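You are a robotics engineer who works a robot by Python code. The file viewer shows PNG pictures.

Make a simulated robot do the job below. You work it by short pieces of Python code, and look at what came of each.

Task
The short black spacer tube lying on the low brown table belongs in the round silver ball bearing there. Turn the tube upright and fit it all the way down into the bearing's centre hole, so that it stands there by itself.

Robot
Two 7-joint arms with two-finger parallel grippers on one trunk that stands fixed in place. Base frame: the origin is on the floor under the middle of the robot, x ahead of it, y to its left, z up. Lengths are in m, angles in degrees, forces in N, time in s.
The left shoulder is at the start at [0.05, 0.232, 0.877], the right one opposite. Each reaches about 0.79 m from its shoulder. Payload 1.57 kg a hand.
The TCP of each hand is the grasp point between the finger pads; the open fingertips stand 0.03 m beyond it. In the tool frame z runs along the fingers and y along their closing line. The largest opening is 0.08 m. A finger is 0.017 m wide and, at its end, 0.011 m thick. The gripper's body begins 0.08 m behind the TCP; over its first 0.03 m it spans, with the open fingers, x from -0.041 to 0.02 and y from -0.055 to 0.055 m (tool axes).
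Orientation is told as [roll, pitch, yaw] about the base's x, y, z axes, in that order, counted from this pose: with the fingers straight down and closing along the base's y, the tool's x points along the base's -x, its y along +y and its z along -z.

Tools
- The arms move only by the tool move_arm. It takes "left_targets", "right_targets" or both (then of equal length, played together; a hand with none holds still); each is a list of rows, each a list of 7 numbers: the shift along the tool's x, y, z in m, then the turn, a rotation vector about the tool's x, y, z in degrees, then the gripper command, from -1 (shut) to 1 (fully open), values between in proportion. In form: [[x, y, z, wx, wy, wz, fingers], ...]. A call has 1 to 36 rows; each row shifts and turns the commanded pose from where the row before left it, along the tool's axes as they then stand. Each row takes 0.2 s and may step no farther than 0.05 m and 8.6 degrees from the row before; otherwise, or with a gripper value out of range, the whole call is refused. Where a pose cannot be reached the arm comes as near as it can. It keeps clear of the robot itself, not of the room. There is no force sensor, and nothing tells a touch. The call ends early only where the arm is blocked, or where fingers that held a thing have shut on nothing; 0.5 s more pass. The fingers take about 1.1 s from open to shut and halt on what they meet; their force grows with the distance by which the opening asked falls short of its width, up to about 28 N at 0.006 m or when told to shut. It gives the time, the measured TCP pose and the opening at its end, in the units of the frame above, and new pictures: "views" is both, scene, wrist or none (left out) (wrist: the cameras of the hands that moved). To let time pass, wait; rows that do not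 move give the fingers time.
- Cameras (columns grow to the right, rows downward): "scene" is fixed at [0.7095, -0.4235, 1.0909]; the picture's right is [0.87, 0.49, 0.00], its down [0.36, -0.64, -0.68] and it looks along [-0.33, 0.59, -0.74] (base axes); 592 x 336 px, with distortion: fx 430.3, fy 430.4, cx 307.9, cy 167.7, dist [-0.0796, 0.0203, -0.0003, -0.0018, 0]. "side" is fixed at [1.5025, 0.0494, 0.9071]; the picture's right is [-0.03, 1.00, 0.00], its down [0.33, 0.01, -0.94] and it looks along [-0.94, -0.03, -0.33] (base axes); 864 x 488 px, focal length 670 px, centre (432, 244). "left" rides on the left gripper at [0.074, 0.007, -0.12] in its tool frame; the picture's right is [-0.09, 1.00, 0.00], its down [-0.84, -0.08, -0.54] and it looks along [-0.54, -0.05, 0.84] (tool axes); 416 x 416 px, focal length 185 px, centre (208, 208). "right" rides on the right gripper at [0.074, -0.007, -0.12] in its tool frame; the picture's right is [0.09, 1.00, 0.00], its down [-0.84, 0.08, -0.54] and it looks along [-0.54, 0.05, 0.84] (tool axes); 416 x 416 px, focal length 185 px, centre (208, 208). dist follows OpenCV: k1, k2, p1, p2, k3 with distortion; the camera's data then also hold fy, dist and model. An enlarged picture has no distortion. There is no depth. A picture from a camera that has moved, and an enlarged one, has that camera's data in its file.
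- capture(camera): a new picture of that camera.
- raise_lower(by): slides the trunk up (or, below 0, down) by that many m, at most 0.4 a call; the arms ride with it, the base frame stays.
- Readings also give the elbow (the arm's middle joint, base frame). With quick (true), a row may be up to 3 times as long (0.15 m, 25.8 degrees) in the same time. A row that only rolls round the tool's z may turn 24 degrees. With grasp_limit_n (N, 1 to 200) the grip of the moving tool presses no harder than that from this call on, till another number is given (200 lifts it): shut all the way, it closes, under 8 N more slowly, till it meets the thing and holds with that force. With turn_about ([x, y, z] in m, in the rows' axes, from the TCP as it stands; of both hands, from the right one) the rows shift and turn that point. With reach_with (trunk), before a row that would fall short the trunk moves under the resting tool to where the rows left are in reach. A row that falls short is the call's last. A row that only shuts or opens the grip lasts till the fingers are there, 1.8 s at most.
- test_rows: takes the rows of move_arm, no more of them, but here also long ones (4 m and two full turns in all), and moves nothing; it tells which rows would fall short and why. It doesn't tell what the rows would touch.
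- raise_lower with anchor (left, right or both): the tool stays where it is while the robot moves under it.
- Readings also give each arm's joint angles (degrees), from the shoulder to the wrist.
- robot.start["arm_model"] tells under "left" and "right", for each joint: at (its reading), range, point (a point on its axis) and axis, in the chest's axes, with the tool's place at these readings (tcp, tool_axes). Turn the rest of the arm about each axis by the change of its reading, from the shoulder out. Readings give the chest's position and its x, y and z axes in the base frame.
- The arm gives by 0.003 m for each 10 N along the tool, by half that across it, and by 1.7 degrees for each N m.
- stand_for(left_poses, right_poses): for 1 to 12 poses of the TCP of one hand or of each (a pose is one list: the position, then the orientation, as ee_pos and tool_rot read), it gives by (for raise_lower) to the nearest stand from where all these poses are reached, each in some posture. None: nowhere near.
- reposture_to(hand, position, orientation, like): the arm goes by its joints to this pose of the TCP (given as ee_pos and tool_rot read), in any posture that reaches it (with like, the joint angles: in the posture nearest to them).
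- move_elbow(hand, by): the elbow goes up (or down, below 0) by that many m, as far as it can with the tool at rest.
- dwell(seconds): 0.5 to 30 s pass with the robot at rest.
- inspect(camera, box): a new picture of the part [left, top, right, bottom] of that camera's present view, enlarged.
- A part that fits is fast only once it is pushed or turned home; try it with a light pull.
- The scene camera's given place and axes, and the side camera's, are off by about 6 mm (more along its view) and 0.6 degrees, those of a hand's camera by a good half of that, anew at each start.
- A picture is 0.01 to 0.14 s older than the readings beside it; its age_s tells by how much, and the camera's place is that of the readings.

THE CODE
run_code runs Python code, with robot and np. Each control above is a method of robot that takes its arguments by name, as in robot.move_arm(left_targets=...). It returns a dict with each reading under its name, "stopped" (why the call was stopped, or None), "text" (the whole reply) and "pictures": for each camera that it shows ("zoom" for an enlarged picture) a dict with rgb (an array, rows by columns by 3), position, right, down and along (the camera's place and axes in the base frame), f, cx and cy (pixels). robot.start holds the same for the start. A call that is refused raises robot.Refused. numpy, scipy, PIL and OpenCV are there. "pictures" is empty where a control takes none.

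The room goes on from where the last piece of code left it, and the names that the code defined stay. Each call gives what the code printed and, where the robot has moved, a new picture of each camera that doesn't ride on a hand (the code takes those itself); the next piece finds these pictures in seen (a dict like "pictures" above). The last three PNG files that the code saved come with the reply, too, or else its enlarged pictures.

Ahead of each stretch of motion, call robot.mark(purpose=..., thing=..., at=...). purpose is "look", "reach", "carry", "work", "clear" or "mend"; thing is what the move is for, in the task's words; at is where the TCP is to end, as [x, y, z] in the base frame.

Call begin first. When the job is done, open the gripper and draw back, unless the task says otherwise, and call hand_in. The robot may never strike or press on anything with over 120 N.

Request:
begin()

```text
The code runs in /workdir/runs/start0.
time: 0.0
left_ee_pos: [0.3619, 0.1948, 0.661]
left_tool_rot: [0.0, 0.0, 0.0]
left_width: 0.08
left_joint angles: [53.6, 43.6, -48.3, 122.5, 74.7, -115.2, 65.9]
left_elbow: [0.239, 0.4239, 0.7553]
right_ee_pos: [0.376, -0.1653, 0.6987]
right_tool_rot: [0.1, 0.1, 0.0]
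right_width: 0.08
right_joint angles: [66.1, 38.9, -55.1, 117.7, 81.5, -115.2, 71.2]
right_elbow: [0.2743, -0.405, 0.7889]
trunk travel left (down, up): [-0.045, 0.397]
chest position: [-0.0001, 0.0003, 0.8764]
chest axes: [[1.0, 0.0, 0.0], [0.0, 1.0, 0.0], [0.0, 0.0, 1.0]]
at 0 s; pictures: scene, side
```

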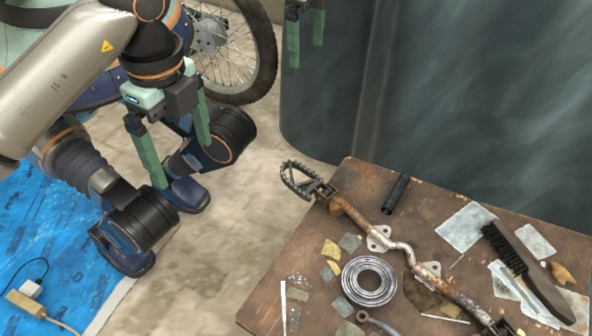

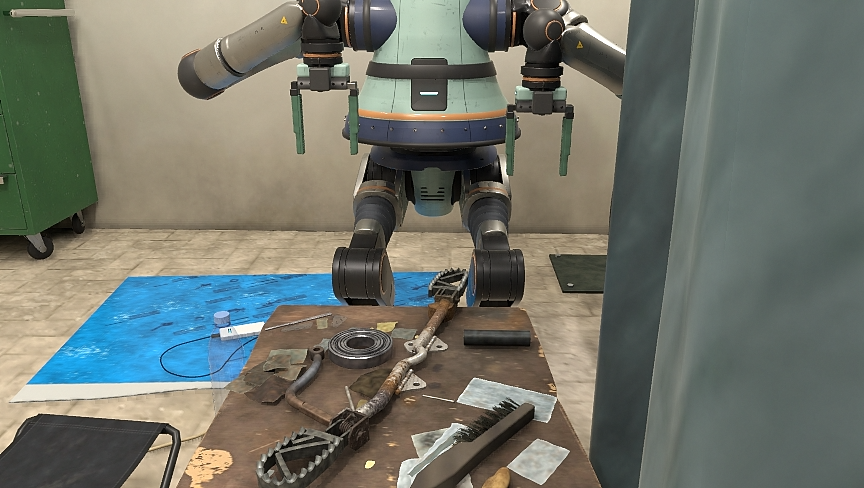

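```python
print(robot.start.keys())
print(robot.start['text'])
print(robot.start['arm_model'])
for k,v in robot.start['pictures'].items():
    print(k,{a:b for a,b in v.items() if a!='rgb'})
a=robot.inspect(camera='scene',box=[330,160,440,230])
b=robot.inspect(camera='scene',box=[320,245,420,320])
c=robot.inspect(camera='side',box=[440,300,560,370])
print(a['text'])
print({k:v for k,v in a['pictures']['zoom'].items() if k!='rgb'}, a['pictures']['zoom']['rgb'].shape)
```

```text
dict_keys(['stopped', 'text', 'time', 'left_ee_pos', 'left_tool_rot', 'left_width', 'left_joint angles', 'left_elbow', 'right_ee_pos', 'right_tool_rot', 'right_width', 'right_joint angles', 'right_elbow', 'trunk travel left (down, up)', 'chest position', 'chest axes', 'pictures', 'arm_model'])
time: 0.0
left_ee_pos: [0.3619, 0.1948, 0.661]
left_tool_rot: [0.0, 0.0, 0.0]
left_width: 0.08
left_joint angles: [53.6, 43.6, -48.3, 122.5, 74.7, -115.2, 65.9]
left_elbow: [0.239, 0.4239, 0.7553]
right_ee_pos: [0.376, -0.1653, 0.6987]
right_tool_rot: [0.1, 0.1, 0.0]
right_width: 0.08
right_joint angles: [66.1, 38.9, -55.1, 117.7, 81.5, -115.2, 71.2]
right_elbow: [0.2743, -0.405, 0.7889]
trunk travel left (down, up): [-0.045, 0.397]
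chest position: [-0.0001, 0.0003, 0.8764]
chest axes: [[1.0, 0.0, 0.0], [0.0, 1.0, 0.0], [0.0, 0.0, 1.0]]
{'left': {'at': [53.64, 43.58, -48.29, 122.46, 74.73, -115.17, 65.92], 'range': [[-66.0, 170.0], [-23.0, 147.0], [-147.0, 147.0], [2.0, 144.0], [-164.0, 164.0], [-115.0, 115.0], [-172.0, 172.0]], 'point': [[0.05, 0.1677, 0.0], [0.05, 0.2321, 0.0], [0.1015, 0.293, -0.0379], [0.238, 0.4243, -0.1219], [0.2902, 0.3548, -0.0879], [0.3618, 0.1946, -0.0054], [0.3618, 0.1946, -0.0604]], 'axis': [[0.0, -1.0, 0.0], [0.5929, 0.0, 0.8053], [-0.5834, -0.6894, 0.4295], [-0.0732, -0.482, -0.8731], [-0.3694, 0.8263, -0.4252], [-0.9129, -0.4081, 0.0], [0.0001, -0.0001, 1.0]], 'slides': [False, False, False, False, False, False, False], 'tcp': [0.3618, 0.1947, -0.2154], 'tool_axes': [[-1.0, 0.0, 0.0001], [0.0, 1.0, 0.0001], [-0.0001, 0.0001, -1.0]]}, 'right': {'at': [66.12, 38.9, -55.11, 117.66, 81.51, -115.16, 71.16], 'range': [[-66.0, 170.0], [-23.0, 147.0], [-147.0, 147.0], [2.0, 144.0], [-164.0, 164.0], [-115.0, 115.0], [-172.0, 172.0]], 'point': [[0.05, -0.1677, 0.0], [0.05, -0.2321, 0.0], [0.1129, -0.2876, -0.0278], [0.2736, -0.4042, -0.0865], [0.3194, -0.3313, -0.0504], [0.3759, -0.1652, 0.0319], [0.376, -0.1652, -0.0231]], 'axis': [[0.0, -1.0, 0.0], [-0.4048, 0.0, -0.9144], [0.7117, -0.6279, -0.3151], [0.0036, -0.4452, 0.8954], [0.2918, 0.8569, 0.4249], [0.9465, -0.3227, 0.0007], [0.0005, -0.0006, -1.0]], 'slides': [False, False, False, False, False, False, False], 'tcp': [0.376, -0.1653, -0.1781], 'tool_axes': [[-1.0, -0.0003, -0.0005], [-0.0003, 1.0, -0.0006], [0.0005, -0.0006, -1.0]]}}
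scene {'position': array([ 0.7095, -0.4235,  1.0909]), 'right': array([0.8704, 0.4924, 0.    ]), 'down': array([ 0.3629, -0.6416, -0.6758]), 'along': array([-0.3327,  0.5882, -0.7371]), 'f': 430.3, 'cx': 307.9, 'cy': 167.7, 'fy': 430.4, 'dist': array([-0.0796,  0.0203, -0.0003, -0.0018,  0.    ]), 'model': 'radial', 'age_s': 0.117}
right {'position': array([ 0.3021, -0.1711,  0.8198]), 'right': array([-0.0925,  0.9957, -0.0016]), 'down': array([0.8369, 0.0787, 0.5416]), 'along': array([ 0.5394,  0.0488, -0.8406]), 'f': 185.4, 'cx': 208.0, 'cy': 208.0, 'age_s': 0.114}
left {'position': array([0.2893, 0.2013, 0.782 ]), 'right': array([ 9.120e-02,  9.958e-01, -3.000e-04]), 'down': array([ 0.8371, -0.0764,  0.5415]), 'along': array([ 0.5392, -0.0496, -0.8407]), 'f': 185.4, 'cx': 208.0, 'cy': 208.0, 'age_s': 0.119}
side {'position': array([1.5025, 0.0494, 0.9071]), 'right': array([-0.0317,  0.9995,  0.    ]), 'down': array([ 0.3344,  0.0106, -0.9424]), 'along': array([-0.9419, -0.0298, -0.3346]), 'f': 670.4, 'cx': 432.0, 'cy': 244.0, 'age_s': 0.11}
4.74 times; it has an f, cx and cy of its own
{'position': array([ 0.7095, -0.4235,  1.0909]), 'right': array([0.8704, 0.4924, 0.    ]), 'down': array([ 0.3629, -0.6416, -0.6758]), 'along': array([-0.3327,  0.5882, -0.7371]), 'f': 2037.9, 'cx': -72.7, 'cy': 36.6, 'age_s': 0.119} (335, 592, 3)
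at 4 s; pictures: 002_zoom.png, 003_zoom.png, 004_zoom.png
```

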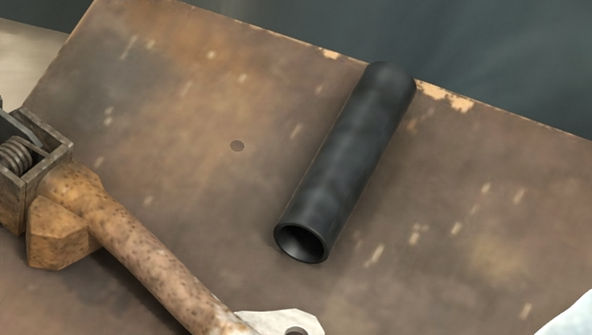

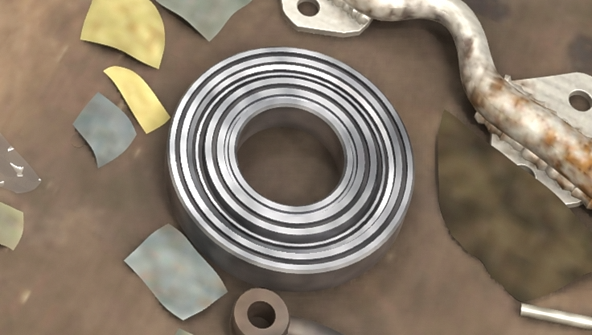

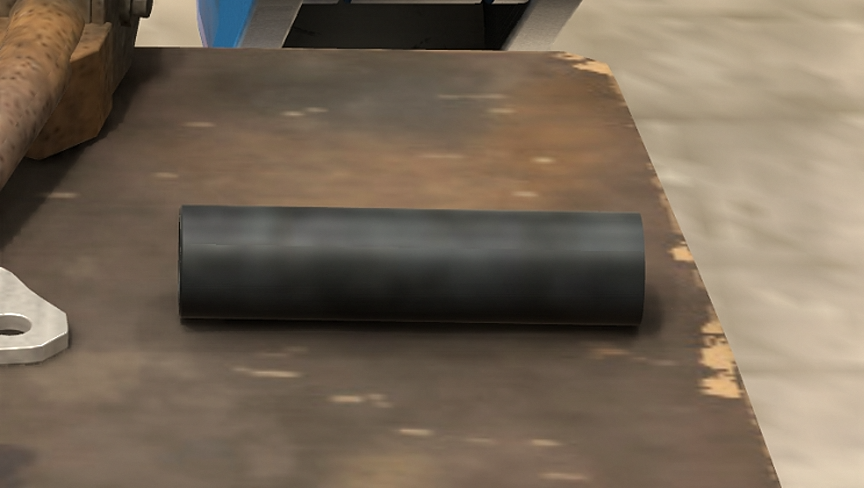

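```python
from PIL import Image
import cv2
d=robot.inspect(camera='side',box=[300,310,420,380])
def save(p,name,scale=1):
    im=Image.fromarray(p['rgb'])
    if scale!=1: im=im.resize((int(im.width*scale),int(im.height*scale)),Image.LANCZOS)
    im.save(name)
save(d['pictures']['zoom'],'d.png')
save(robot.start['pictures']['left'],'l.png',2)
save(robot.start['pictures']['right'],'r.png',2)
for x in (b,c,d): print({k:v for k,v in x['pictures']['zoom'].items() if k!='rgb'})
```

```text
{'position': array([ 0.7095, -0.4235,  1.0909]), 'right': array([0.8704, 0.4924, 0.    ]), 'down': array([ 0.3629, -0.6416, -0.6758]), 'along': array([-0.3327,  0.5882, -0.7371]), 'f': 1863.6, 'cx': 22.5, 'cy': -335.8, 'age_s': 0.115}
{'position': array([1.5025, 0.0494, 0.9071]), 'right': array([-0.0317,  0.9995,  0.    ]), 'down': array([ 0.3344,  0.0106, -0.9424]), 'along': array([-0.9419, -0.0298, -0.3346]), 'f': 4673.5, 'cx': -42.1, 'cy': -390.4, 'age_s': 0.108}
{'position': array([1.5025, 0.0494, 0.9071]), 'right': array([-0.0317,  0.9995,  0.    ]), 'down': array([ 0.3344,  0.0106, -0.9424]), 'along': array([-0.9419, -0.0298, -0.3346]), 'f': 4673.5, 'cx': 933.9, 'cy': -460.1, 'age_s': 0.093}
at 7 s; pictures: d.png, l.png, r.png
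```

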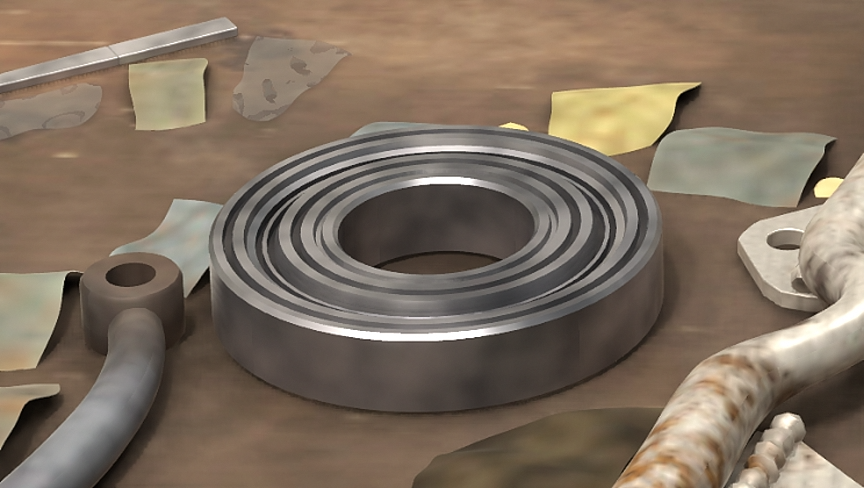

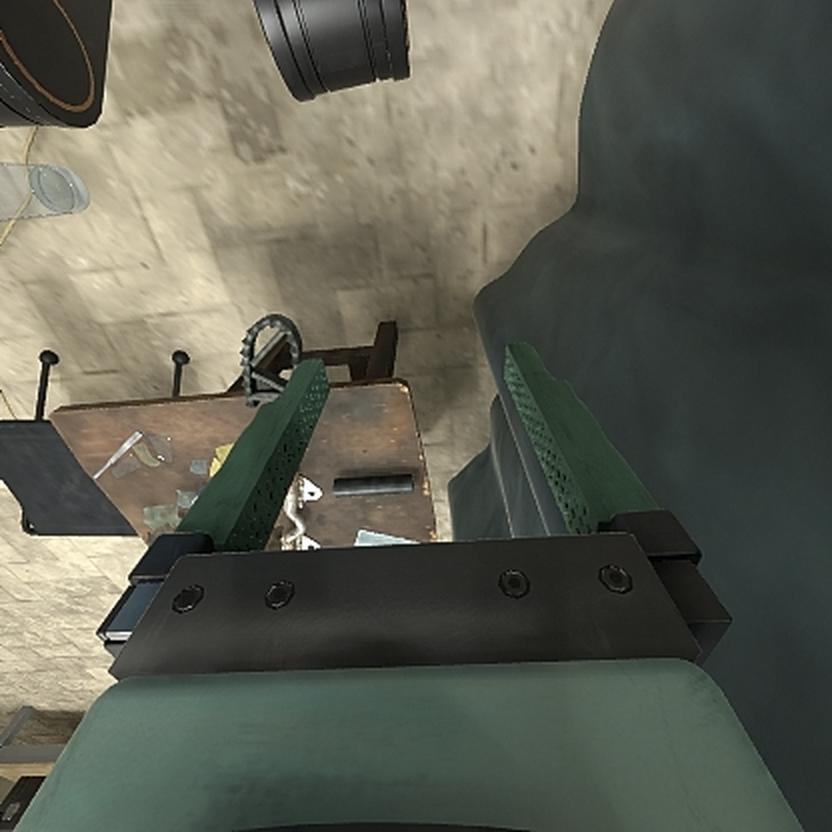

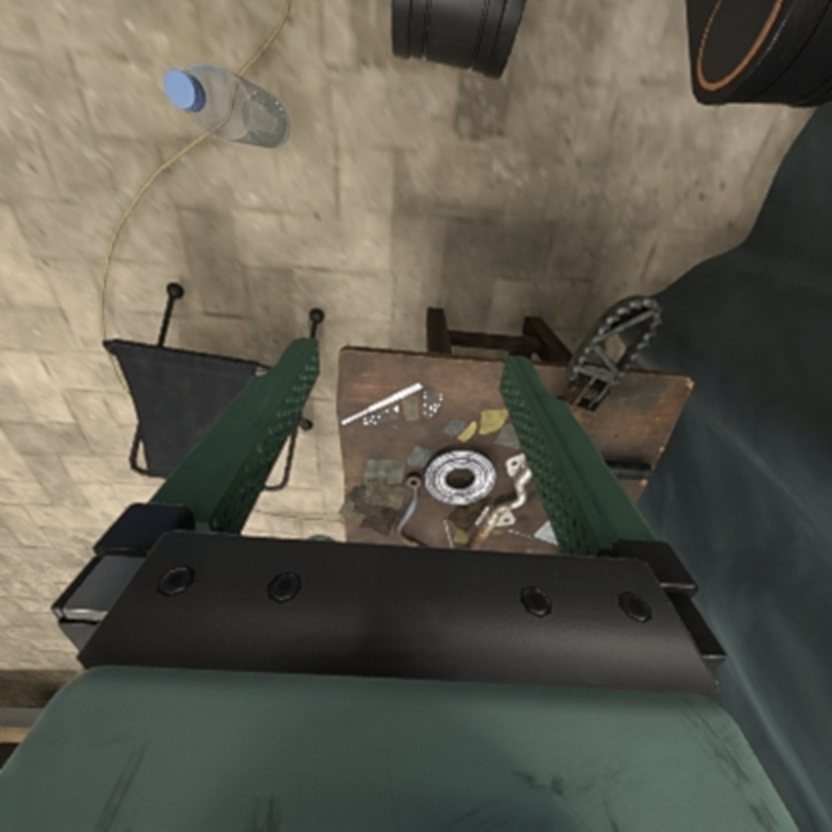

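```python
def ray(p,u,v):
    if 'dist' in p:
        K=np.array([[p['f'],0,p['cx']],[0,p['fy'],p['cy']],[0,0,1]])
        x,y=cv2.undistortPoints(np.array([[[u,v]]],float),K,np.array(p['dist']))[0,0]
    else:
        x=(u-p['cx'])/p['f'];y=(v-p['cy'])/p['f']
    d=p['along']+x*p['right']+y*p['down']
    return np.array(p['position']),d/np.linalg.norm(d)
def tri(*rs):
    A=np.zeros((3,3));b=np.zeros(3)
    for o,d in rs:
        M=np.eye(3)-np.outer(d,d);A+=M;b+=M@o
    P=np.linalg.solve(A,b)
    return P,[float(np.linalg.norm((P-o)-d*((P-o)@d))) for o,d in rs]
def proj(p,P):
    P=np.atleast_2d(P)-p['position']
    z=P@p['along'];x=P@p['right']/z;y=P@p['down']/z
    if 'dist' in p:
        K=np.array([[p['f'],0,p['cx']],[0,p['fy'],p['cy']],[0,0,1]])
        return cv2.projectPoints(np.c_[x,y,np.ones_like(x)],np.zeros(3),np.zeros(3),K,np.array(p['dist']))[0][:,0]
    return np.c_[p['cx']+p['f']*x,p['cy']+p['f']*y]
def onz(p,u,v,z):
    o,d=ray(p,u,v);return o+d*(z-o[2])/d[2]
A,B,C,D=[x['pictures']['zoom'] for x in (a,b,c,d)]
L0=robot.start['pictures']['left'];R0=robot.start['pictures']['right']
np.set_printoptions(precision=4,suppress=True)
print('near',tri(ray(A,301,243),ray(C,182,263)))
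print('far',tri(ray(A,390,80),ray(C,641,269)))
print('near3',tri(ray(A,301,243),ray(C,182,263),ray(L0,334/2,487/2)))
print('far3',tri(ray(A,390,80),ray(C,641,269),ray(L0,413/2,484/2)))
print('brg',tri(ray(B,290,158),ray(D,437,227)))
print('brg3',tri(ray(B,290,158),ray(D,437,227),ray(R0,460/2,477/2)))
P=tri(ray(B,290,158),ray(D,437,227))[0]
print('OD',453*((P-D['position'])@D['along'])/D['f'],246*((P-B['position'])@B['along'])/B['f'])
print('ID',198*((P-D['position'])@D['along'])/D['f'],108*((P-B['position'])@B['along'])/B['f'])
P=tri(ray(A,301,243),ray(C,182,263))[0]
print('tube D',113*((P-C['position'])@C['along'])/C['f'])
```

```text
near (array([0.6   , 0.0705, 0.4392]), [0.0019327693477028758, 0.0019327693477028411])
far (array([0.5998, 0.1689, 0.4394]), [0.0019758518506531922, 0.0019758518506532534])
near3 (array([0.6017, 0.07  , 0.441 ]), [0.0023794804799033118, 0.002304419756696746, 0.001429060231056143])
far3 (array([0.6028, 0.168 , 0.4424]), [0.0031471701271691085, 0.002822091426201866, 0.0026615759380448963])
brg (array([ 0.6316, -0.0808,  0.445 ]), [0.0018241631515659449, 0.0018241631515660485])
brg3 (array([ 0.6324, -0.0812,  0.446 ]), [0.0021607136274015607, 0.0017576571571201465, 0.0008713913732372365])
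OD 0.09487454114402316 0.09287906142566228
ID 0.04146834248679158 0.04077617330882735
tube D 0.024324426688416414
at 7 s; pictures: none, as the robot has not moved
```

```python
e=robot.inspect(camera='scene',box=[90,40,250,200])
f=robot.inspect(camera='side',box=[470,40,620,190])
g=robot.inspect(camera='side',box=[380,255,520,345])
E,F,G=[x['pictures']['zoom'] for x in (e,f,g)]
save(E,'e.png',2);save(F,'f.png',1.3);save(G,'g.png')
```

```text
at 10 s; pictures: e.png, f.png, g.png
```

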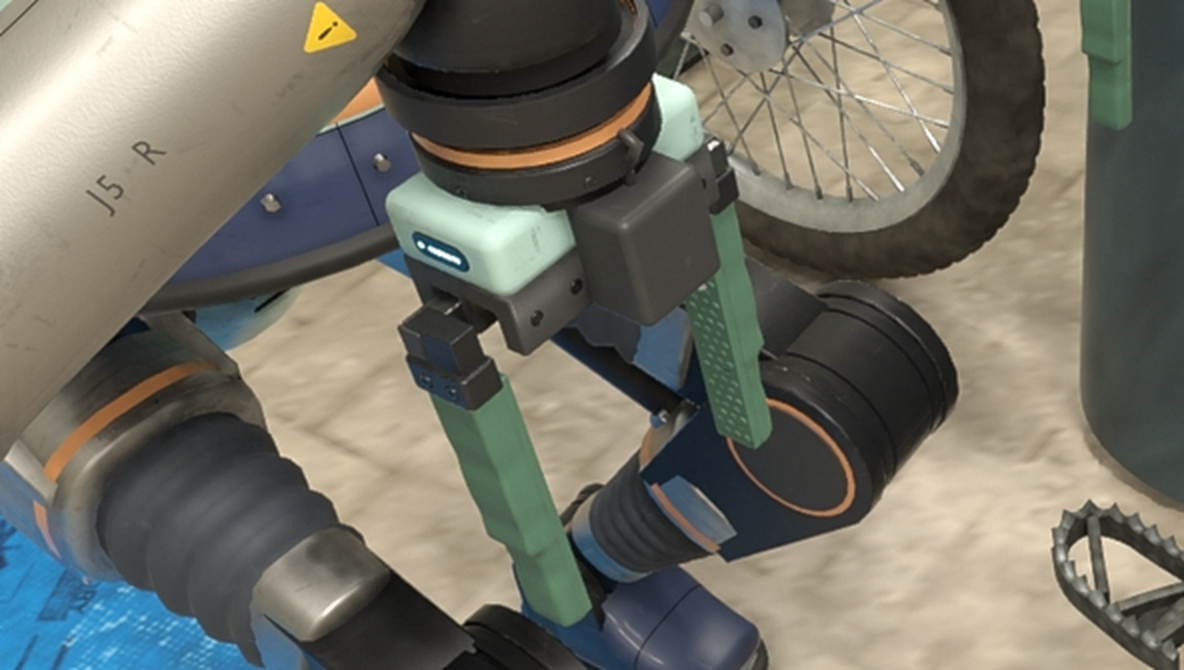

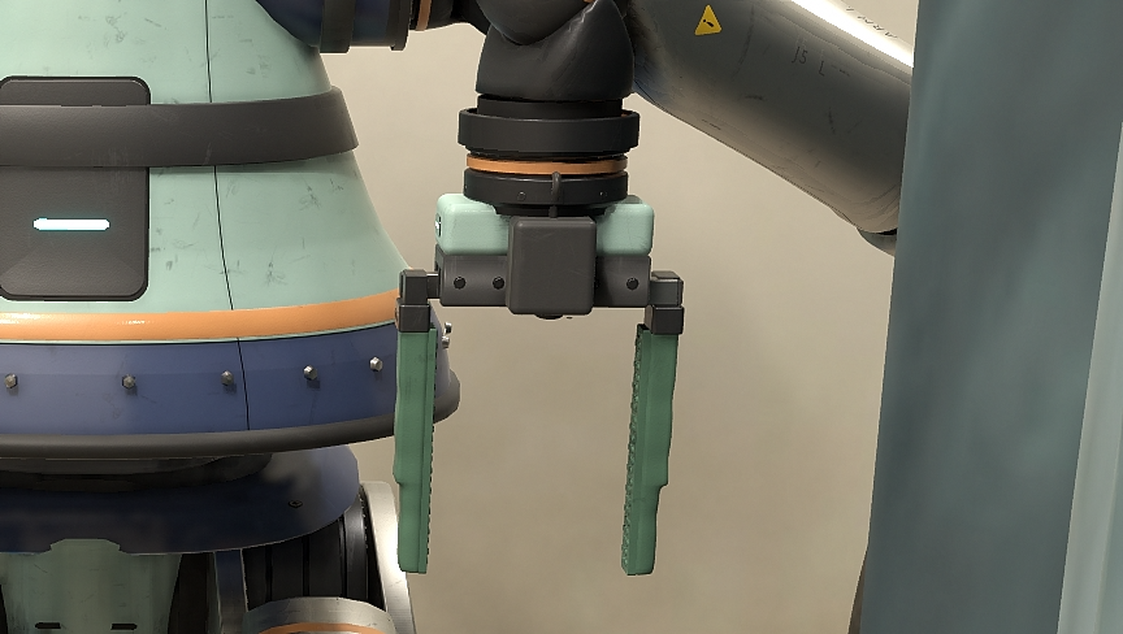

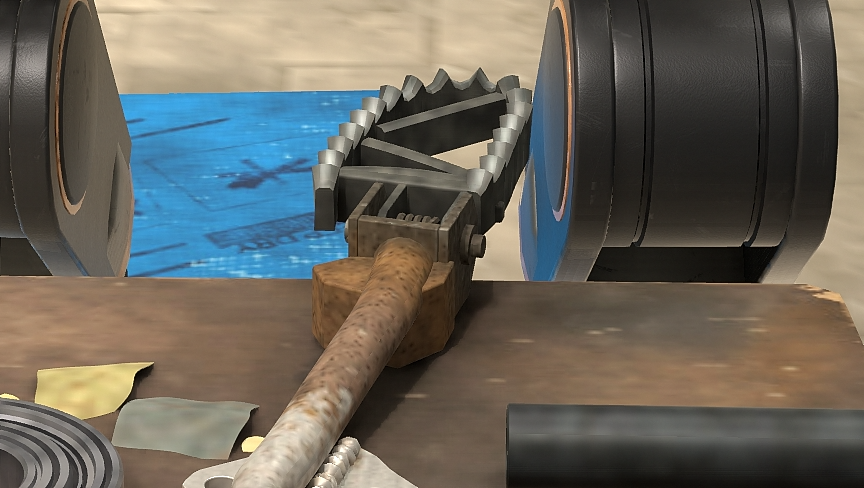

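```python
S0=robot.start['pictures']['scene'];T0=robot.start['pictures']['side']
save(S0,'s.png',2.5)
h=robot.inspect(camera='left',box=[100,120,300,290]);H=h['pictures']['zoom'];save(H,'h.png',2)
i_=robot.inspect(camera='scene',box=[260,140,400,240]);I=i_['pictures']['zoom'];save(I,'i.png',2)
```

```text
at 10 s; pictures: s.png, h.png, i.png
```

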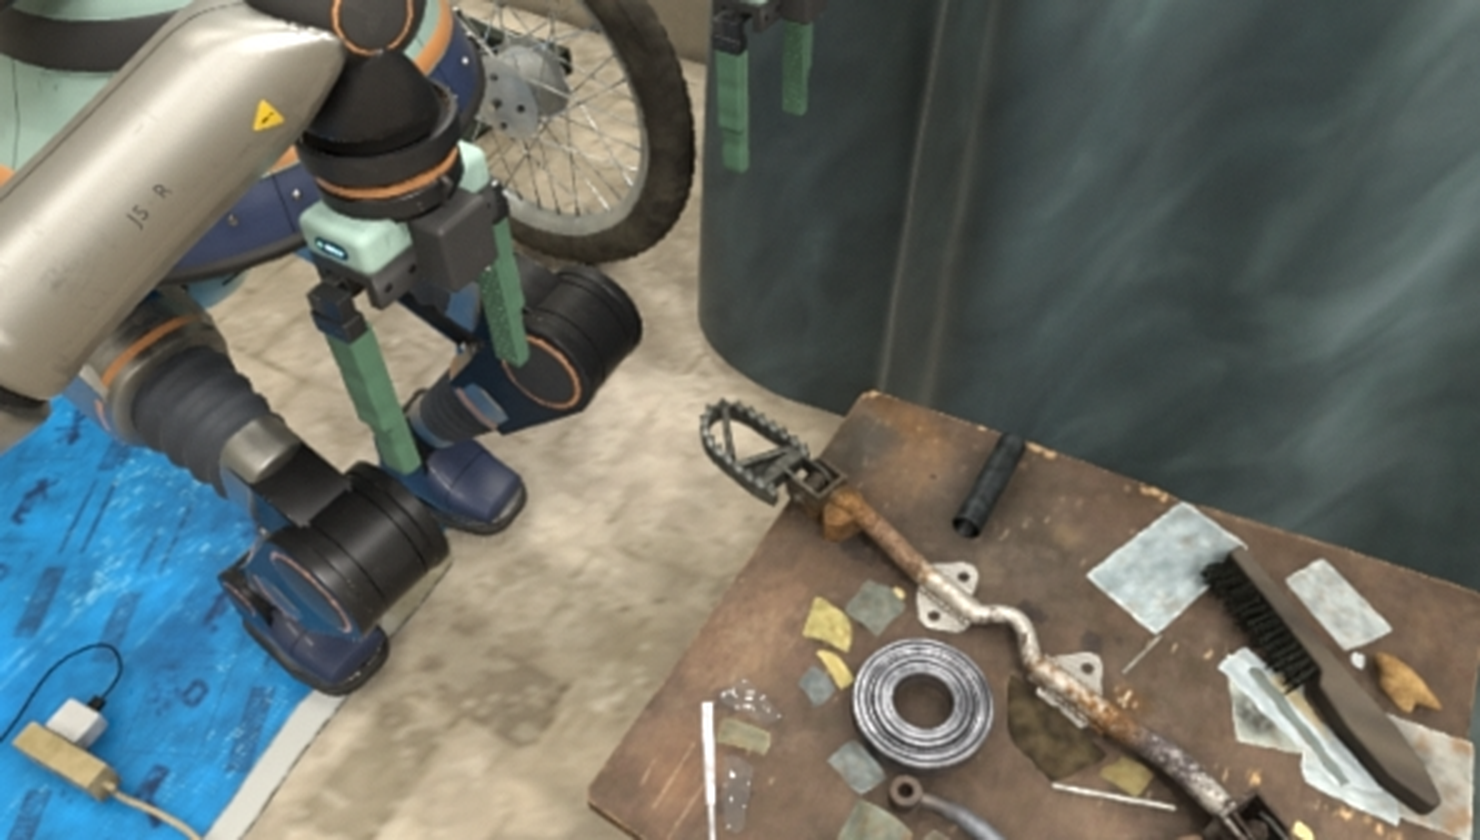

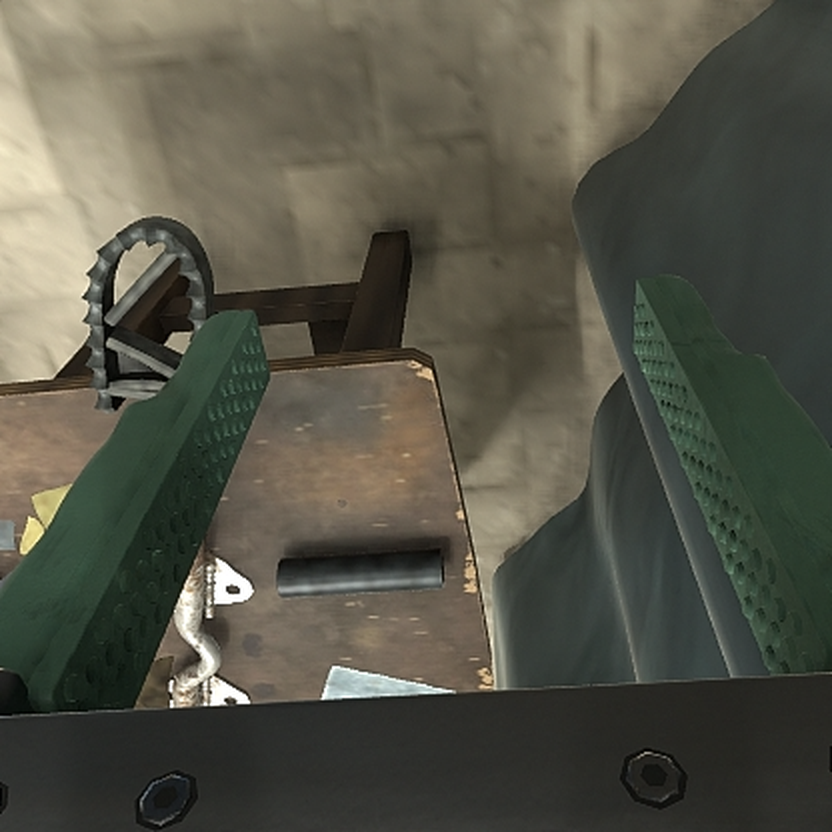

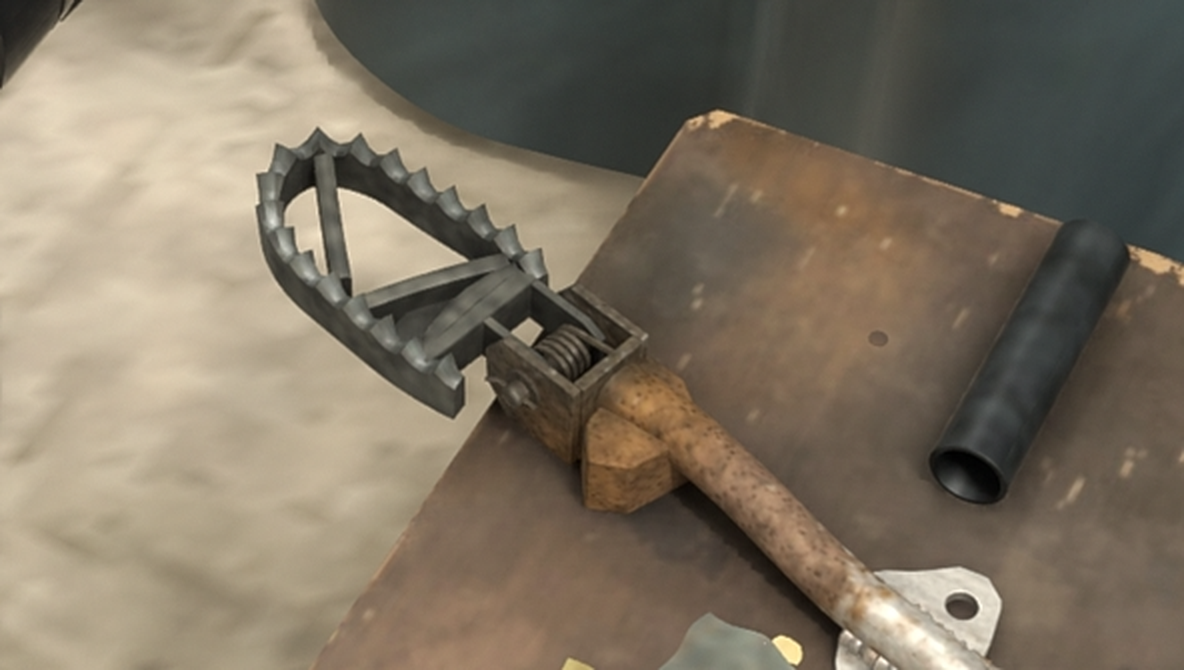

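```python
for uv in [(612,0),(585,70),(578,200),(530,250),(475,295),(497,395),(490,445),(450,482),(452,535)]:
    print('tarp L',uv,onz(L0,uv[0]/2,uv[1]/2,0))
for uv in [(700,320),(760,385),(840,413)]:
    print('tarp S',onz(S0,uv[0]/2.5,uv[1]/2.5,0))
for uv in [(630,0),(610,200),(592,440),(695,0),(642,480)]:
    o,dd=ray(T0,*uv)
    print(uv,[ (o+dd*(x-o[0])/dd[0]) for x in (0.4,0.6,0.8,1.0)])
print('peg tip',tri(ray(I,318/2,128/2),ray(G,479,68)))
print('peg corner',tri(ray(I,447/2,355/2),ray(G,322,167)))
print('clevis',tri(ray(I,577/2,392/2),ray(G,350,220)))
print('table corner',tri(ray(I,719/2,110/2),ray(G,840,293),ray(H,432/2,362/2)))
print('tab hole',tri(ray(I,962/2,606/2),ray(C,8,324),ray(H,233/2,590/2)))
from scipy.spatial.transform import Rotation as Rot
AM=robot.start['arm_model']
def fk(hand,q,chest=np.array([0,0,0.8764])):
    m=AM[hand];R=np.eye(3);t=np.zeros(3);pts=[]
    for i in range(7):
        p=np.array(m['point'][i]);ax=np.array(m['axis'][i]);ax=ax/np.linalg.norm(ax)
        pts.append(R@p+t+chest)
        Ri=Rot.from_rotvec(ax*np.radians(q[i]-m['at'][i])).as_matrix()
        t=t+R@(p-Ri@p);R=R@Ri
    return R@np.array(m['tcp'])+t+chest,R@np.array(m['tool_axes']).T,np.array(pts)
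for el in (2,10,20,30,40,50):
    q=list(AM['left']['at']);q[3]=el
    p,R,pts=fk('left',q);print(el,np.linalg.norm(pts[5]-pts[1]))
```

```text
tarp L (612, 0) [0.0994 0.505  0.    ]
tarp L (585, 70) [0.1729 0.4776 0.    ]
tarp L (578, 200) [0.3511 0.4921 0.    ]
tarp L (530, 250) [0.4283 0.4112 0.    ]
tarp L (475, 295) [0.5049 0.3041 0.    ]
tarp L (497, 395) [0.7485 0.3559 0.    ]
tarp L (490, 445) [0.8994 0.3415 0.    ]
tarp L (450, 482) [1.0211 0.2308 0.    ]
tarp L (452, 535) [1.2469 0.2278 0.    ]
tarp S [0.0261 0.5716 0.    ]
tarp S [0.1727 0.4975 0.    ]
tarp S [0.296  0.5051 0.    ]
(630, 0) [array([0.4   , 0.3181, 0.9157]), array([0.6   , 0.2694, 0.9142]), array([0.8   , 0.2206, 0.9126]), array([1.    , 0.1719, 0.911 ])]
(610, 200) [array([0.4   , 0.3157, 0.5978]), array([0.6   , 0.2674, 0.6539]), array([0.8   , 0.2191, 0.71  ]), array([1.    , 0.1708, 0.7661])]
(592, 440) [array([0.4   , 0.3236, 0.1173]), array([0.6   , 0.2739, 0.2606]), array([0.8   , 0.2241, 0.4039]), array([1.    , 0.1744, 0.5471])]
(695, 0) [array([0.4   , 0.4167, 0.9157]), array([0.6   , 0.35  , 0.9141]), array([0.8   , 0.2834, 0.9126]), array([1.    , 0.2168, 0.911 ])]
(642, 480) [array([0.4   , 0.4288, 0.0263]), array([0.6   , 0.36  , 0.1861]), array([0.8   , 0.2911, 0.3459]), array([1.    , 0.2223, 0.5057])]
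peg tip (array([0.3896, 0.0654, 0.472 ]), [0.0054074735501527795, 0.005407473550152812])
peg corner (array([0.4621, 0.0153, 0.4655]), [0.0037033059823005543, 0.0037033059823005933])
clevis (array([0.4987, 0.0244, 0.4632]), [0.0027545616961501657, 0.0027545616961501722])
table corner (array([0.4735, 0.1749, 0.4291]), [0.001838056412085475, 0.002076734270159909, 0.0008999786319627545])
tab hole (array([0.6169, 0.0343, 0.4333]), [0.002883816014797226, 0.0028262494136906168, 0.0030320099418332824])
2 0.5801985821429774
10 0.5808675087893302
20 0.5777260648347395
30 0.5701889659216034
40 0.5583136219646639
50 0.5421904925941767
at 10 s; pictures: none, as the robot has not moved
```

```python
for z in (0.437,0.441,0.445):
    for nm,p,u0,u1 in (('H',H,(279/2,579/2),(442/2,569/2)),('A',A,(301,243),(390,80)),('C',C,(182,263),(641,269))):
        p0=onz(p,*u0,z);p1=onz(p,*u1,z);dd=p1-p0
        print(nm,p0,p1,np.degrees(np.arctan2(dd[1],dd[0])),np.linalg.norm(dd))
# cover edge: scene rays against side silhouette plane
o,d1=ray(T0,630,0);_,d2=ray(T0,592,440);n=np.cross(d1,d2)
for uv in [(885,390),(905,200),(940,0),(935,390),(990,0)]:
    o2,dd=ray(S0,uv[0]/2.5,uv[1]/2.5);print('edge',o2+dd*((o-o2)@n)/(dd@n))
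RB=np.diag([-1.,1,-1])
def R_of(rpy): return Rot.from_euler('xyz',rpy,degrees=True).as_matrix()@RB
def rpy_of(R): return Rot.from_matrix(R@RB).as_euler('xyz',degrees=True)
def Rz(a): return Rot.from_euler('z',a,degrees=True).as_matrix()
def Rpick(phi,psi,yaw=0):
    f,s=np.radians([phi,psi])
    z=np.array([np.cos(f)*np.sin(s),-np.sin(f),-np.cos(f)*np.cos(s)]);x=np.array([np.sin(f)*np.sin(s),np.cos(f),-np.sin(f)*np.cos(s)])
    return Rz(yaw)@np.c_[x,np.cross(z,x),z]
def Rplace(phi,head):
    f,hh=np.radians([phi,head]);h=np.array([np.cos(hh),np.sin(hh),0]);u=np.array([0,0,1.])
    x=np.cos(f)*u+np.sin(f)*h;z=np.cos(f)*h-np.sin(f)*u
    return np.c_[x,np.cross(z,x),z]
for psi in (0,3,6):
  for head in (0,-12,-20):
    R1=Rpick(10,psi);p1=np.array([0.602,0.145,0.441])-0.023*R1[:,2]
    R2=Rplace(10,head);p2=np.array([0.632,-0.081,0.429+0.075])-0.023*R2[:,2]
    r=robot.stand_for(left_poses=[list(p1)+list(rpy_of(R1)),list(p2)+list(rpy_of(R2))])
    print(psi,head,r['text'])
```

```text
H [0.6097 0.0679 0.437 ] [0.6106 0.1675 0.437 ] 89.5079279535861 0.09960289744395286
A [0.5988 0.0745 0.437 ] [0.5987 0.1737 0.437 ] 90.08151440842472 0.09918672947667947
C [0.5986 0.0692 0.437 ] [0.5983 0.1678 0.437 ] 90.20891123141094 0.09865933145669249
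H [0.606  0.0694 0.441 ] [0.6069 0.1679 0.441 ] 89.50792795358606 0.09844808124170414
A [0.5995 0.0715 0.441 ] [0.5994 0.1701 0.441 ] 90.08151440842478 0.09857999003959933
C [0.6063 0.069  0.441 ] [0.606  0.1668 0.441 ] 90.208911231411 0.09781985618371487
H [0.6023 0.071  0.445 ] [0.6031 0.1683 0.445 ] 89.50792795358613 0.09729326503945543
A [0.6002 0.0684 0.445 ] [0.6    0.1664 0.445 ] 90.08151440842478 0.09797325060251919
C [0.614  0.0688 0.445 ] [0.6137 0.1658 0.445 ] 90.20891123141098 0.09698038091073728
edge [0.43   0.3152 0.2847]
edge [0.4295 0.3136 0.5264]
edge [0.4421 0.3092 0.7169]
edge [0.4879 0.3007 0.3272]
edge [0.4839 0.2989 0.7318]
0 0 by: None
0 -12 by: None
0 -20 by: None
3 0 by: None
3 -12 by: None
3 -20 by: None
6 0 by: None
6 -12 by: None
6 -20 by: None
at 10 s; pictures: scene, side
```

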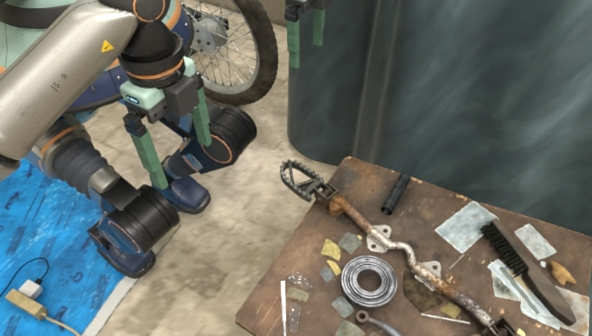

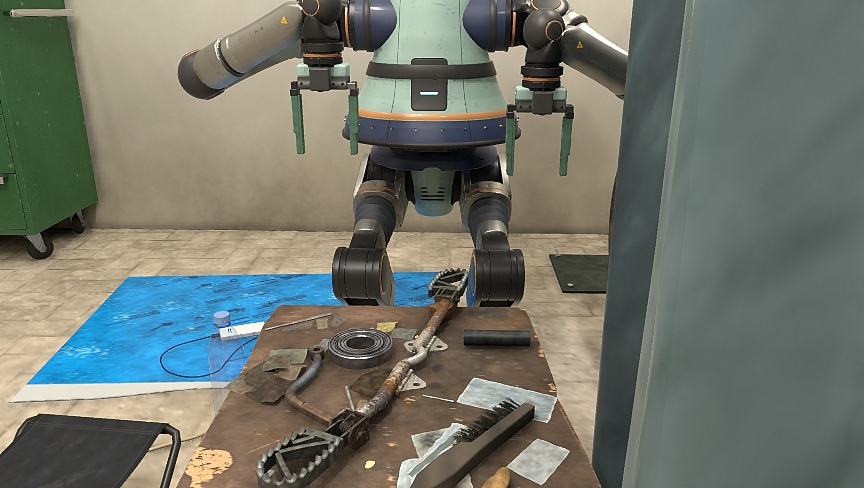

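```python
for phi in (10,):
  for psi in (0,3,6,9,12,15,20):
    R1=Rpick(phi,psi);p1=np.array([0.603,0.145,0.441])-0.023*R1[:,2]
    r=robot.stand_for(left_poses=[list(p1)+list(rpy_of(R1))])
    print('pick',phi,psi,rpy_of(R1),r['text'])
for head in (0,-12,-20,-30,-45):
    R2=Rplace(10,head);p2=np.array([0.632,-0.081,0.429+0.075])-0.023*R2[:,2]
    r=robot.stand_for(left_poses=[list(p2)+list(rpy_of(R2))])
    print('place',head,rpy_of(R2),r['text'])
def rows_to(p,R,poses):
    out=[]
    for (p1,R1,g) in poses:
        out.append([float(v) for v in list(R.T@(p1-p))+list(Rot.from_matrix(R.T@R1).as_rotvec(degrees=True))+[g]])
        p,R=p1,R1
    return out
from scipy.spatial.transform import Slerp
def seg(p0,R0,p1,R1,g0,g1,n):
    sl=Slerp([0,1],Rot.from_matrix([R0,R1]))
    return [(p0+(p1-p0)*t,sl(t).as_matrix(),g0+(g1-g0)*t) for t in np.linspace(0,1,n+1)[1:]]
p0=np.array(robot.start['left_ee_pos']);Rs=R_of(robot.start['left_tool_rot'])
for psi in (3,6,9):
    R1=Rpick(10,psi);p1=np.array([0.603,0.145,0.441])-0.023*R1[:,2]
    r=robot.test_rows(left_targets=rows_to(p0,Rs,seg(p0,Rs,p1,R1,1,0,14)));print(psi,r['text'])
```

```text
pick 10 0 [  0. -10. -90.] by: None
pick 10 3 [  3.0462  -9.9862 -90.5287] by: None
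pick 10 6 [  6.0919  -9.9447 -91.0559] by: None
pick 10 9 [  9.1365  -9.8756 -91.58  ] by: None
pick 10 12 [ 12.1796  -9.7793 -92.0995] by: 0.0
pick 10 15 [ 15.2207  -9.6559 -92.613 ] by: 0.0
pick 10 20 [ 20.2836  -9.3913 -93.4512] by: 0.0
place 0 [  0.  80. 180.] by: None
place -12 [  0.  80. 168.] by: None
place -20 [  0.  80. 160.] by: 0.0
place -30 [  0.  80. 150.] by: 0.0
place -45 [  0.  80. 135.] by: None
3 every row is in reach
6 every row is in reach
9 every row is in reach
at 10 s; pictures: scene, side
```

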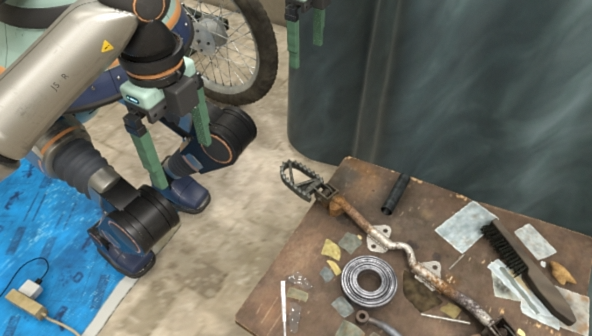

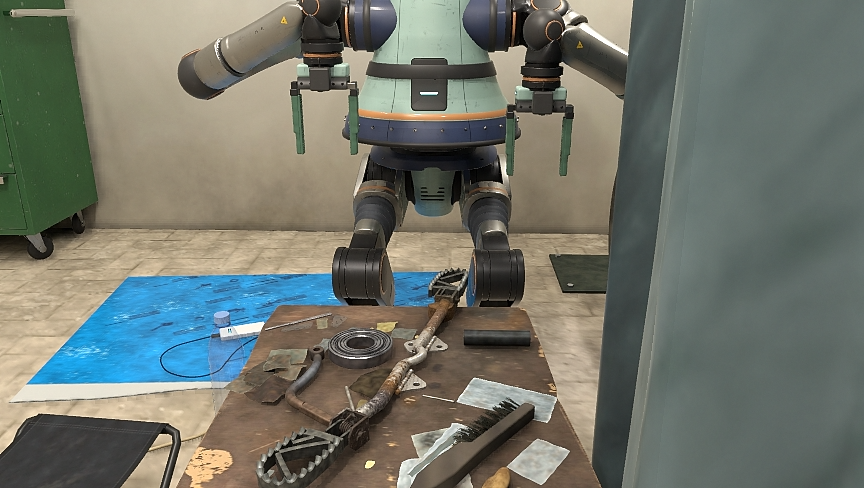

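```python
for phi,psi in ((10,0),(10,3),(10,6),(14,6)):
  for head in (0,-10,-20,-30):
    R1=Rpick(phi,psi);p1=np.array([0.603,0.145,0.441])-0.023*R1[:,2]
    R2=Rplace(phi,head);p2=np.array([0.632,-0.081,0.429+0.075])-0.023*R2[:,2]
    up=np.array([0,0,1.])
    ps=seg(p0,Rs,p1+0.05*up,R1,1,0,12)+seg(p1+0.05*up,R1,p1,R1,0,0,2)+seg(p1,R1,p1+0.04*up,R1,0,0,1)+seg(p1+0.04*up,R1,p2+0.04*up,R2,0,0,17)+seg(p2+0.04*up,R2,p2,R2,0,0,2)+seg(p2,R2,p2-0.05*R2[:,2]+0.03*up,R2,0,0,2)
    r=robot.test_rows(left_targets=rows_to(p0,Rs,ps));print(phi,psi,head,r['text'])
print(r.keys())
```

```text
10 0 0 left hand would fall short: row 13, 14 (row 13: joint 4 at its end (1 is at the shoulder); short by 0.006 m and 0.0 degrees; another posture of the arm reaches the last pose; with reach_with the robot looks for a place from which the rows are in reach)
10 0 -10 left hand would fall short: row 13, 14 (row 13: joint 4 at its end (1 is at the shoulder); short by 0.006 m and 0.0 degrees; another posture of the arm reaches the last pose; with reach_with the robot looks for a place from which the rows are in reach)
10 0 -20 left hand would fall short: row 13, 14 (row 13: joint 4 at its end (1 is at the shoulder); short by 0.006 m and 0.0 degrees; another posture of the arm reaches the last pose; with reach_with the robot looks for a place from which the rows are in reach)
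10 0 -30 left hand would fall short: row 13, 14 (row 13: joint 4 at its end (1 is at the shoulder); short by 0.006 m and 0.0 degrees; another posture of the arm reaches the last pose; with reach_with the robot looks for a place from which the rows are in reach)
10 3 0 left hand would fall short: row 34 (row 34: the arm would meet the robot's body; short by 0.01 m and 0.0 degrees; another posture of the arm reaches the last pose; with reach_with the robot looks for a place from which the rows are in reach)
10 3 -10 every row is in reach
10 3 -20 every row is in reach
10 3 -30 every row is in reach
10 6 0 left hand would fall short: row 34 (row 34: the arm would meet the robot's body; short by 0.01 m and 0.0 degrees; another posture of the arm reaches the last pose; with reach_with the robot looks for a place from which the rows are in reach)
10 6 -10 every row is in reach
10 6 -20 every row is in reach
10 6 -30 every row is in reach
14 6 0 every row is in reach
14 6 -10 every row is in reach
14 6 -20 every row is in reach
14 6 -30 every row is in reach
dict_keys(['stopped', 'text', 'every row is in reach', 'pictures'])
at 10 s; pictures: scene, side
```

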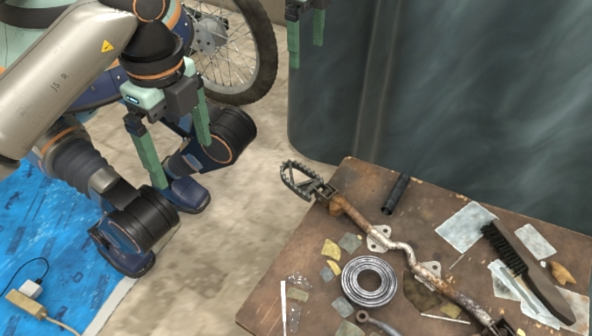

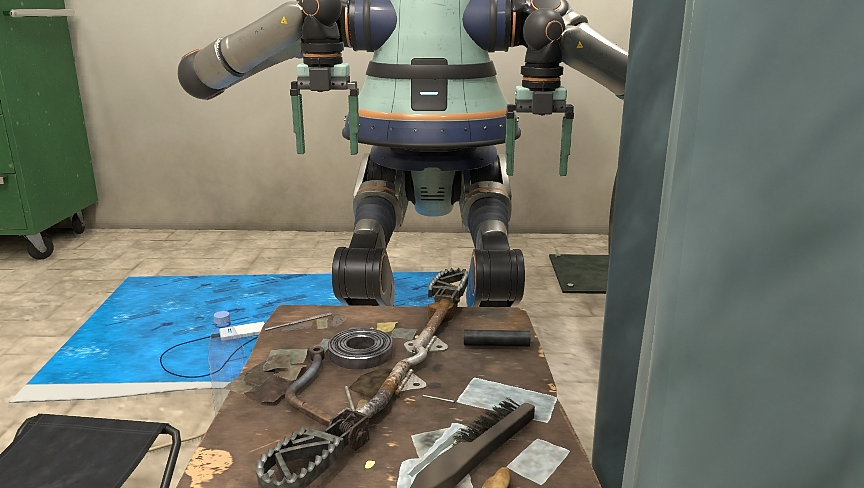

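```python
def prof(n,r=2):
    w=np.ones(n)
    for k in range(r):
        w[k]=w[n-1-k]=(k+1)/(r+1)
    return np.cumsum(w)/w.sum()
def bez(P,t):
    P=[np.array(x,float) for x in P]
    while len(P)>1: P=[(1-t)*u+t*v for u,v in zip(P[:-1],P[1:])]
    return P[0]
PHI,PSI=12,5
R1=Rpick(PHI,PSI);pg=np.array([0.603,0.145,0.441])-0.023*R1[:,2]
pre=pg+np.array([-0.0035,0,0.04])
sl=Slerp([0,1],Rot.from_matrix([Rs,R1]))
ps=[(bez([p0,[0.44,0.125,0.655],[0.59,0.135,0.59],pre],t),sl(t).as_matrix(),1+(0.15-1)*min(1,t*1.5)) for t in prof(13)]
rows=rows_to(p0,Rs,ps)
for (p,R,g),rw in zip(ps,rows): print(p,p-0.21*R[:,2],round(np.linalg.norm(rw[:3]),3),round(np.linalg.norm(rw[3:6]),1))
t=robot.test_rows(left_targets=rows);print(t['text'])
if t['text'].startswith('every'):
    robot.mark(purpose='reach',thing='black spacer tube',at=[float(x) for x in pg])
    r=robot.move_arm(left_targets=rows,views='wrist');print(r['text'])
    L1=r['pictures']['left'];save(L1,'l1.png',2)
    A1=robot.inspect(camera='scene',box=[350,130,450,225])['pictures']['zoom'];save(A1,'a1.png',2)
    C1=robot.inspect(camera='side',box=[440,275,560,360])['pictures']['zoom'];save(C1,'c1.png',1.5)
    r1=r
```

```text
[0.3692 0.1887 0.6603] [0.3677 0.1893 0.8703] 0.01 2.8
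[0.3848 0.1777 0.6579] [0.3805 0.1798 0.8679] 0.019 5.5
[0.4103 0.1642 0.6521] [0.4021 0.1691 0.8619] 0.029 8.3
[0.4375 0.154  0.6437] [0.4257 0.1621 0.8532] 0.03 8.3
[0.4653 0.1467 0.6328] [0.4506 0.1586 0.842 ] 0.031 8.3
[0.4928 0.142  0.6198] [0.4756 0.158  0.8284] 0.031 8.3
[0.5191 0.1396 0.6046] [0.5001 0.1601 0.8127] 0.03 8.3
[0.5431 0.1392 0.5875] [0.5229 0.1642 0.795 ] 0.029 8.3
[0.5639 0.1403 0.5687] [0.5433 0.1701 0.7755] 0.028 8.3
[0.5806 0.1426 0.5483] [0.5602 0.1772 0.7544] 0.026 8.3
[0.5921 0.1459 0.5265] [0.5726 0.1851 0.7319] 0.025 8.3
[0.5965 0.1485 0.5112] [0.578  0.1907 0.7161] 0.016 5.5
[0.5975 0.1498 0.5034] [0.5796 0.1934 0.708 ] 0.008 2.8
every row is in reach
time: 13.4
left_ee_pos: [0.5971, 0.1509, 0.5035]
left_tool_rot: [5.2, -12.1, -91.2]
left_width: 0.0471
left_joint angles: [65.3, 14.9, -68.9, 40.8, 73.4, -71.7, -69.4]
left_elbow: [0.3159, 0.2908, 0.7604]
right_ee_pos: [0.376, -0.1654, 0.6987]
right_tool_rot: [0.1, 0.1, 0.0]
right_width: 0.08
right_joint angles: [66.2, 38.9, -55.1, 117.7, 81.6, -115.2, 71.2]
right_elbow: [0.2743, -0.405, 0.7889]
left joints allow a turn about the tool's z of: [100.0, -240.0]
trunk travel left (down, up): [-0.045, 0.397]
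chest position: [-0.001, -0.0009, 0.8763]
chest axes: [[1.0, 0.0, 0.0], [0.0, 1.0, 0.0001], [0.0, -0.0001, 1.0]]
at 14 s; pictures: scene, side, l1.png, a1.png, c1.png
```

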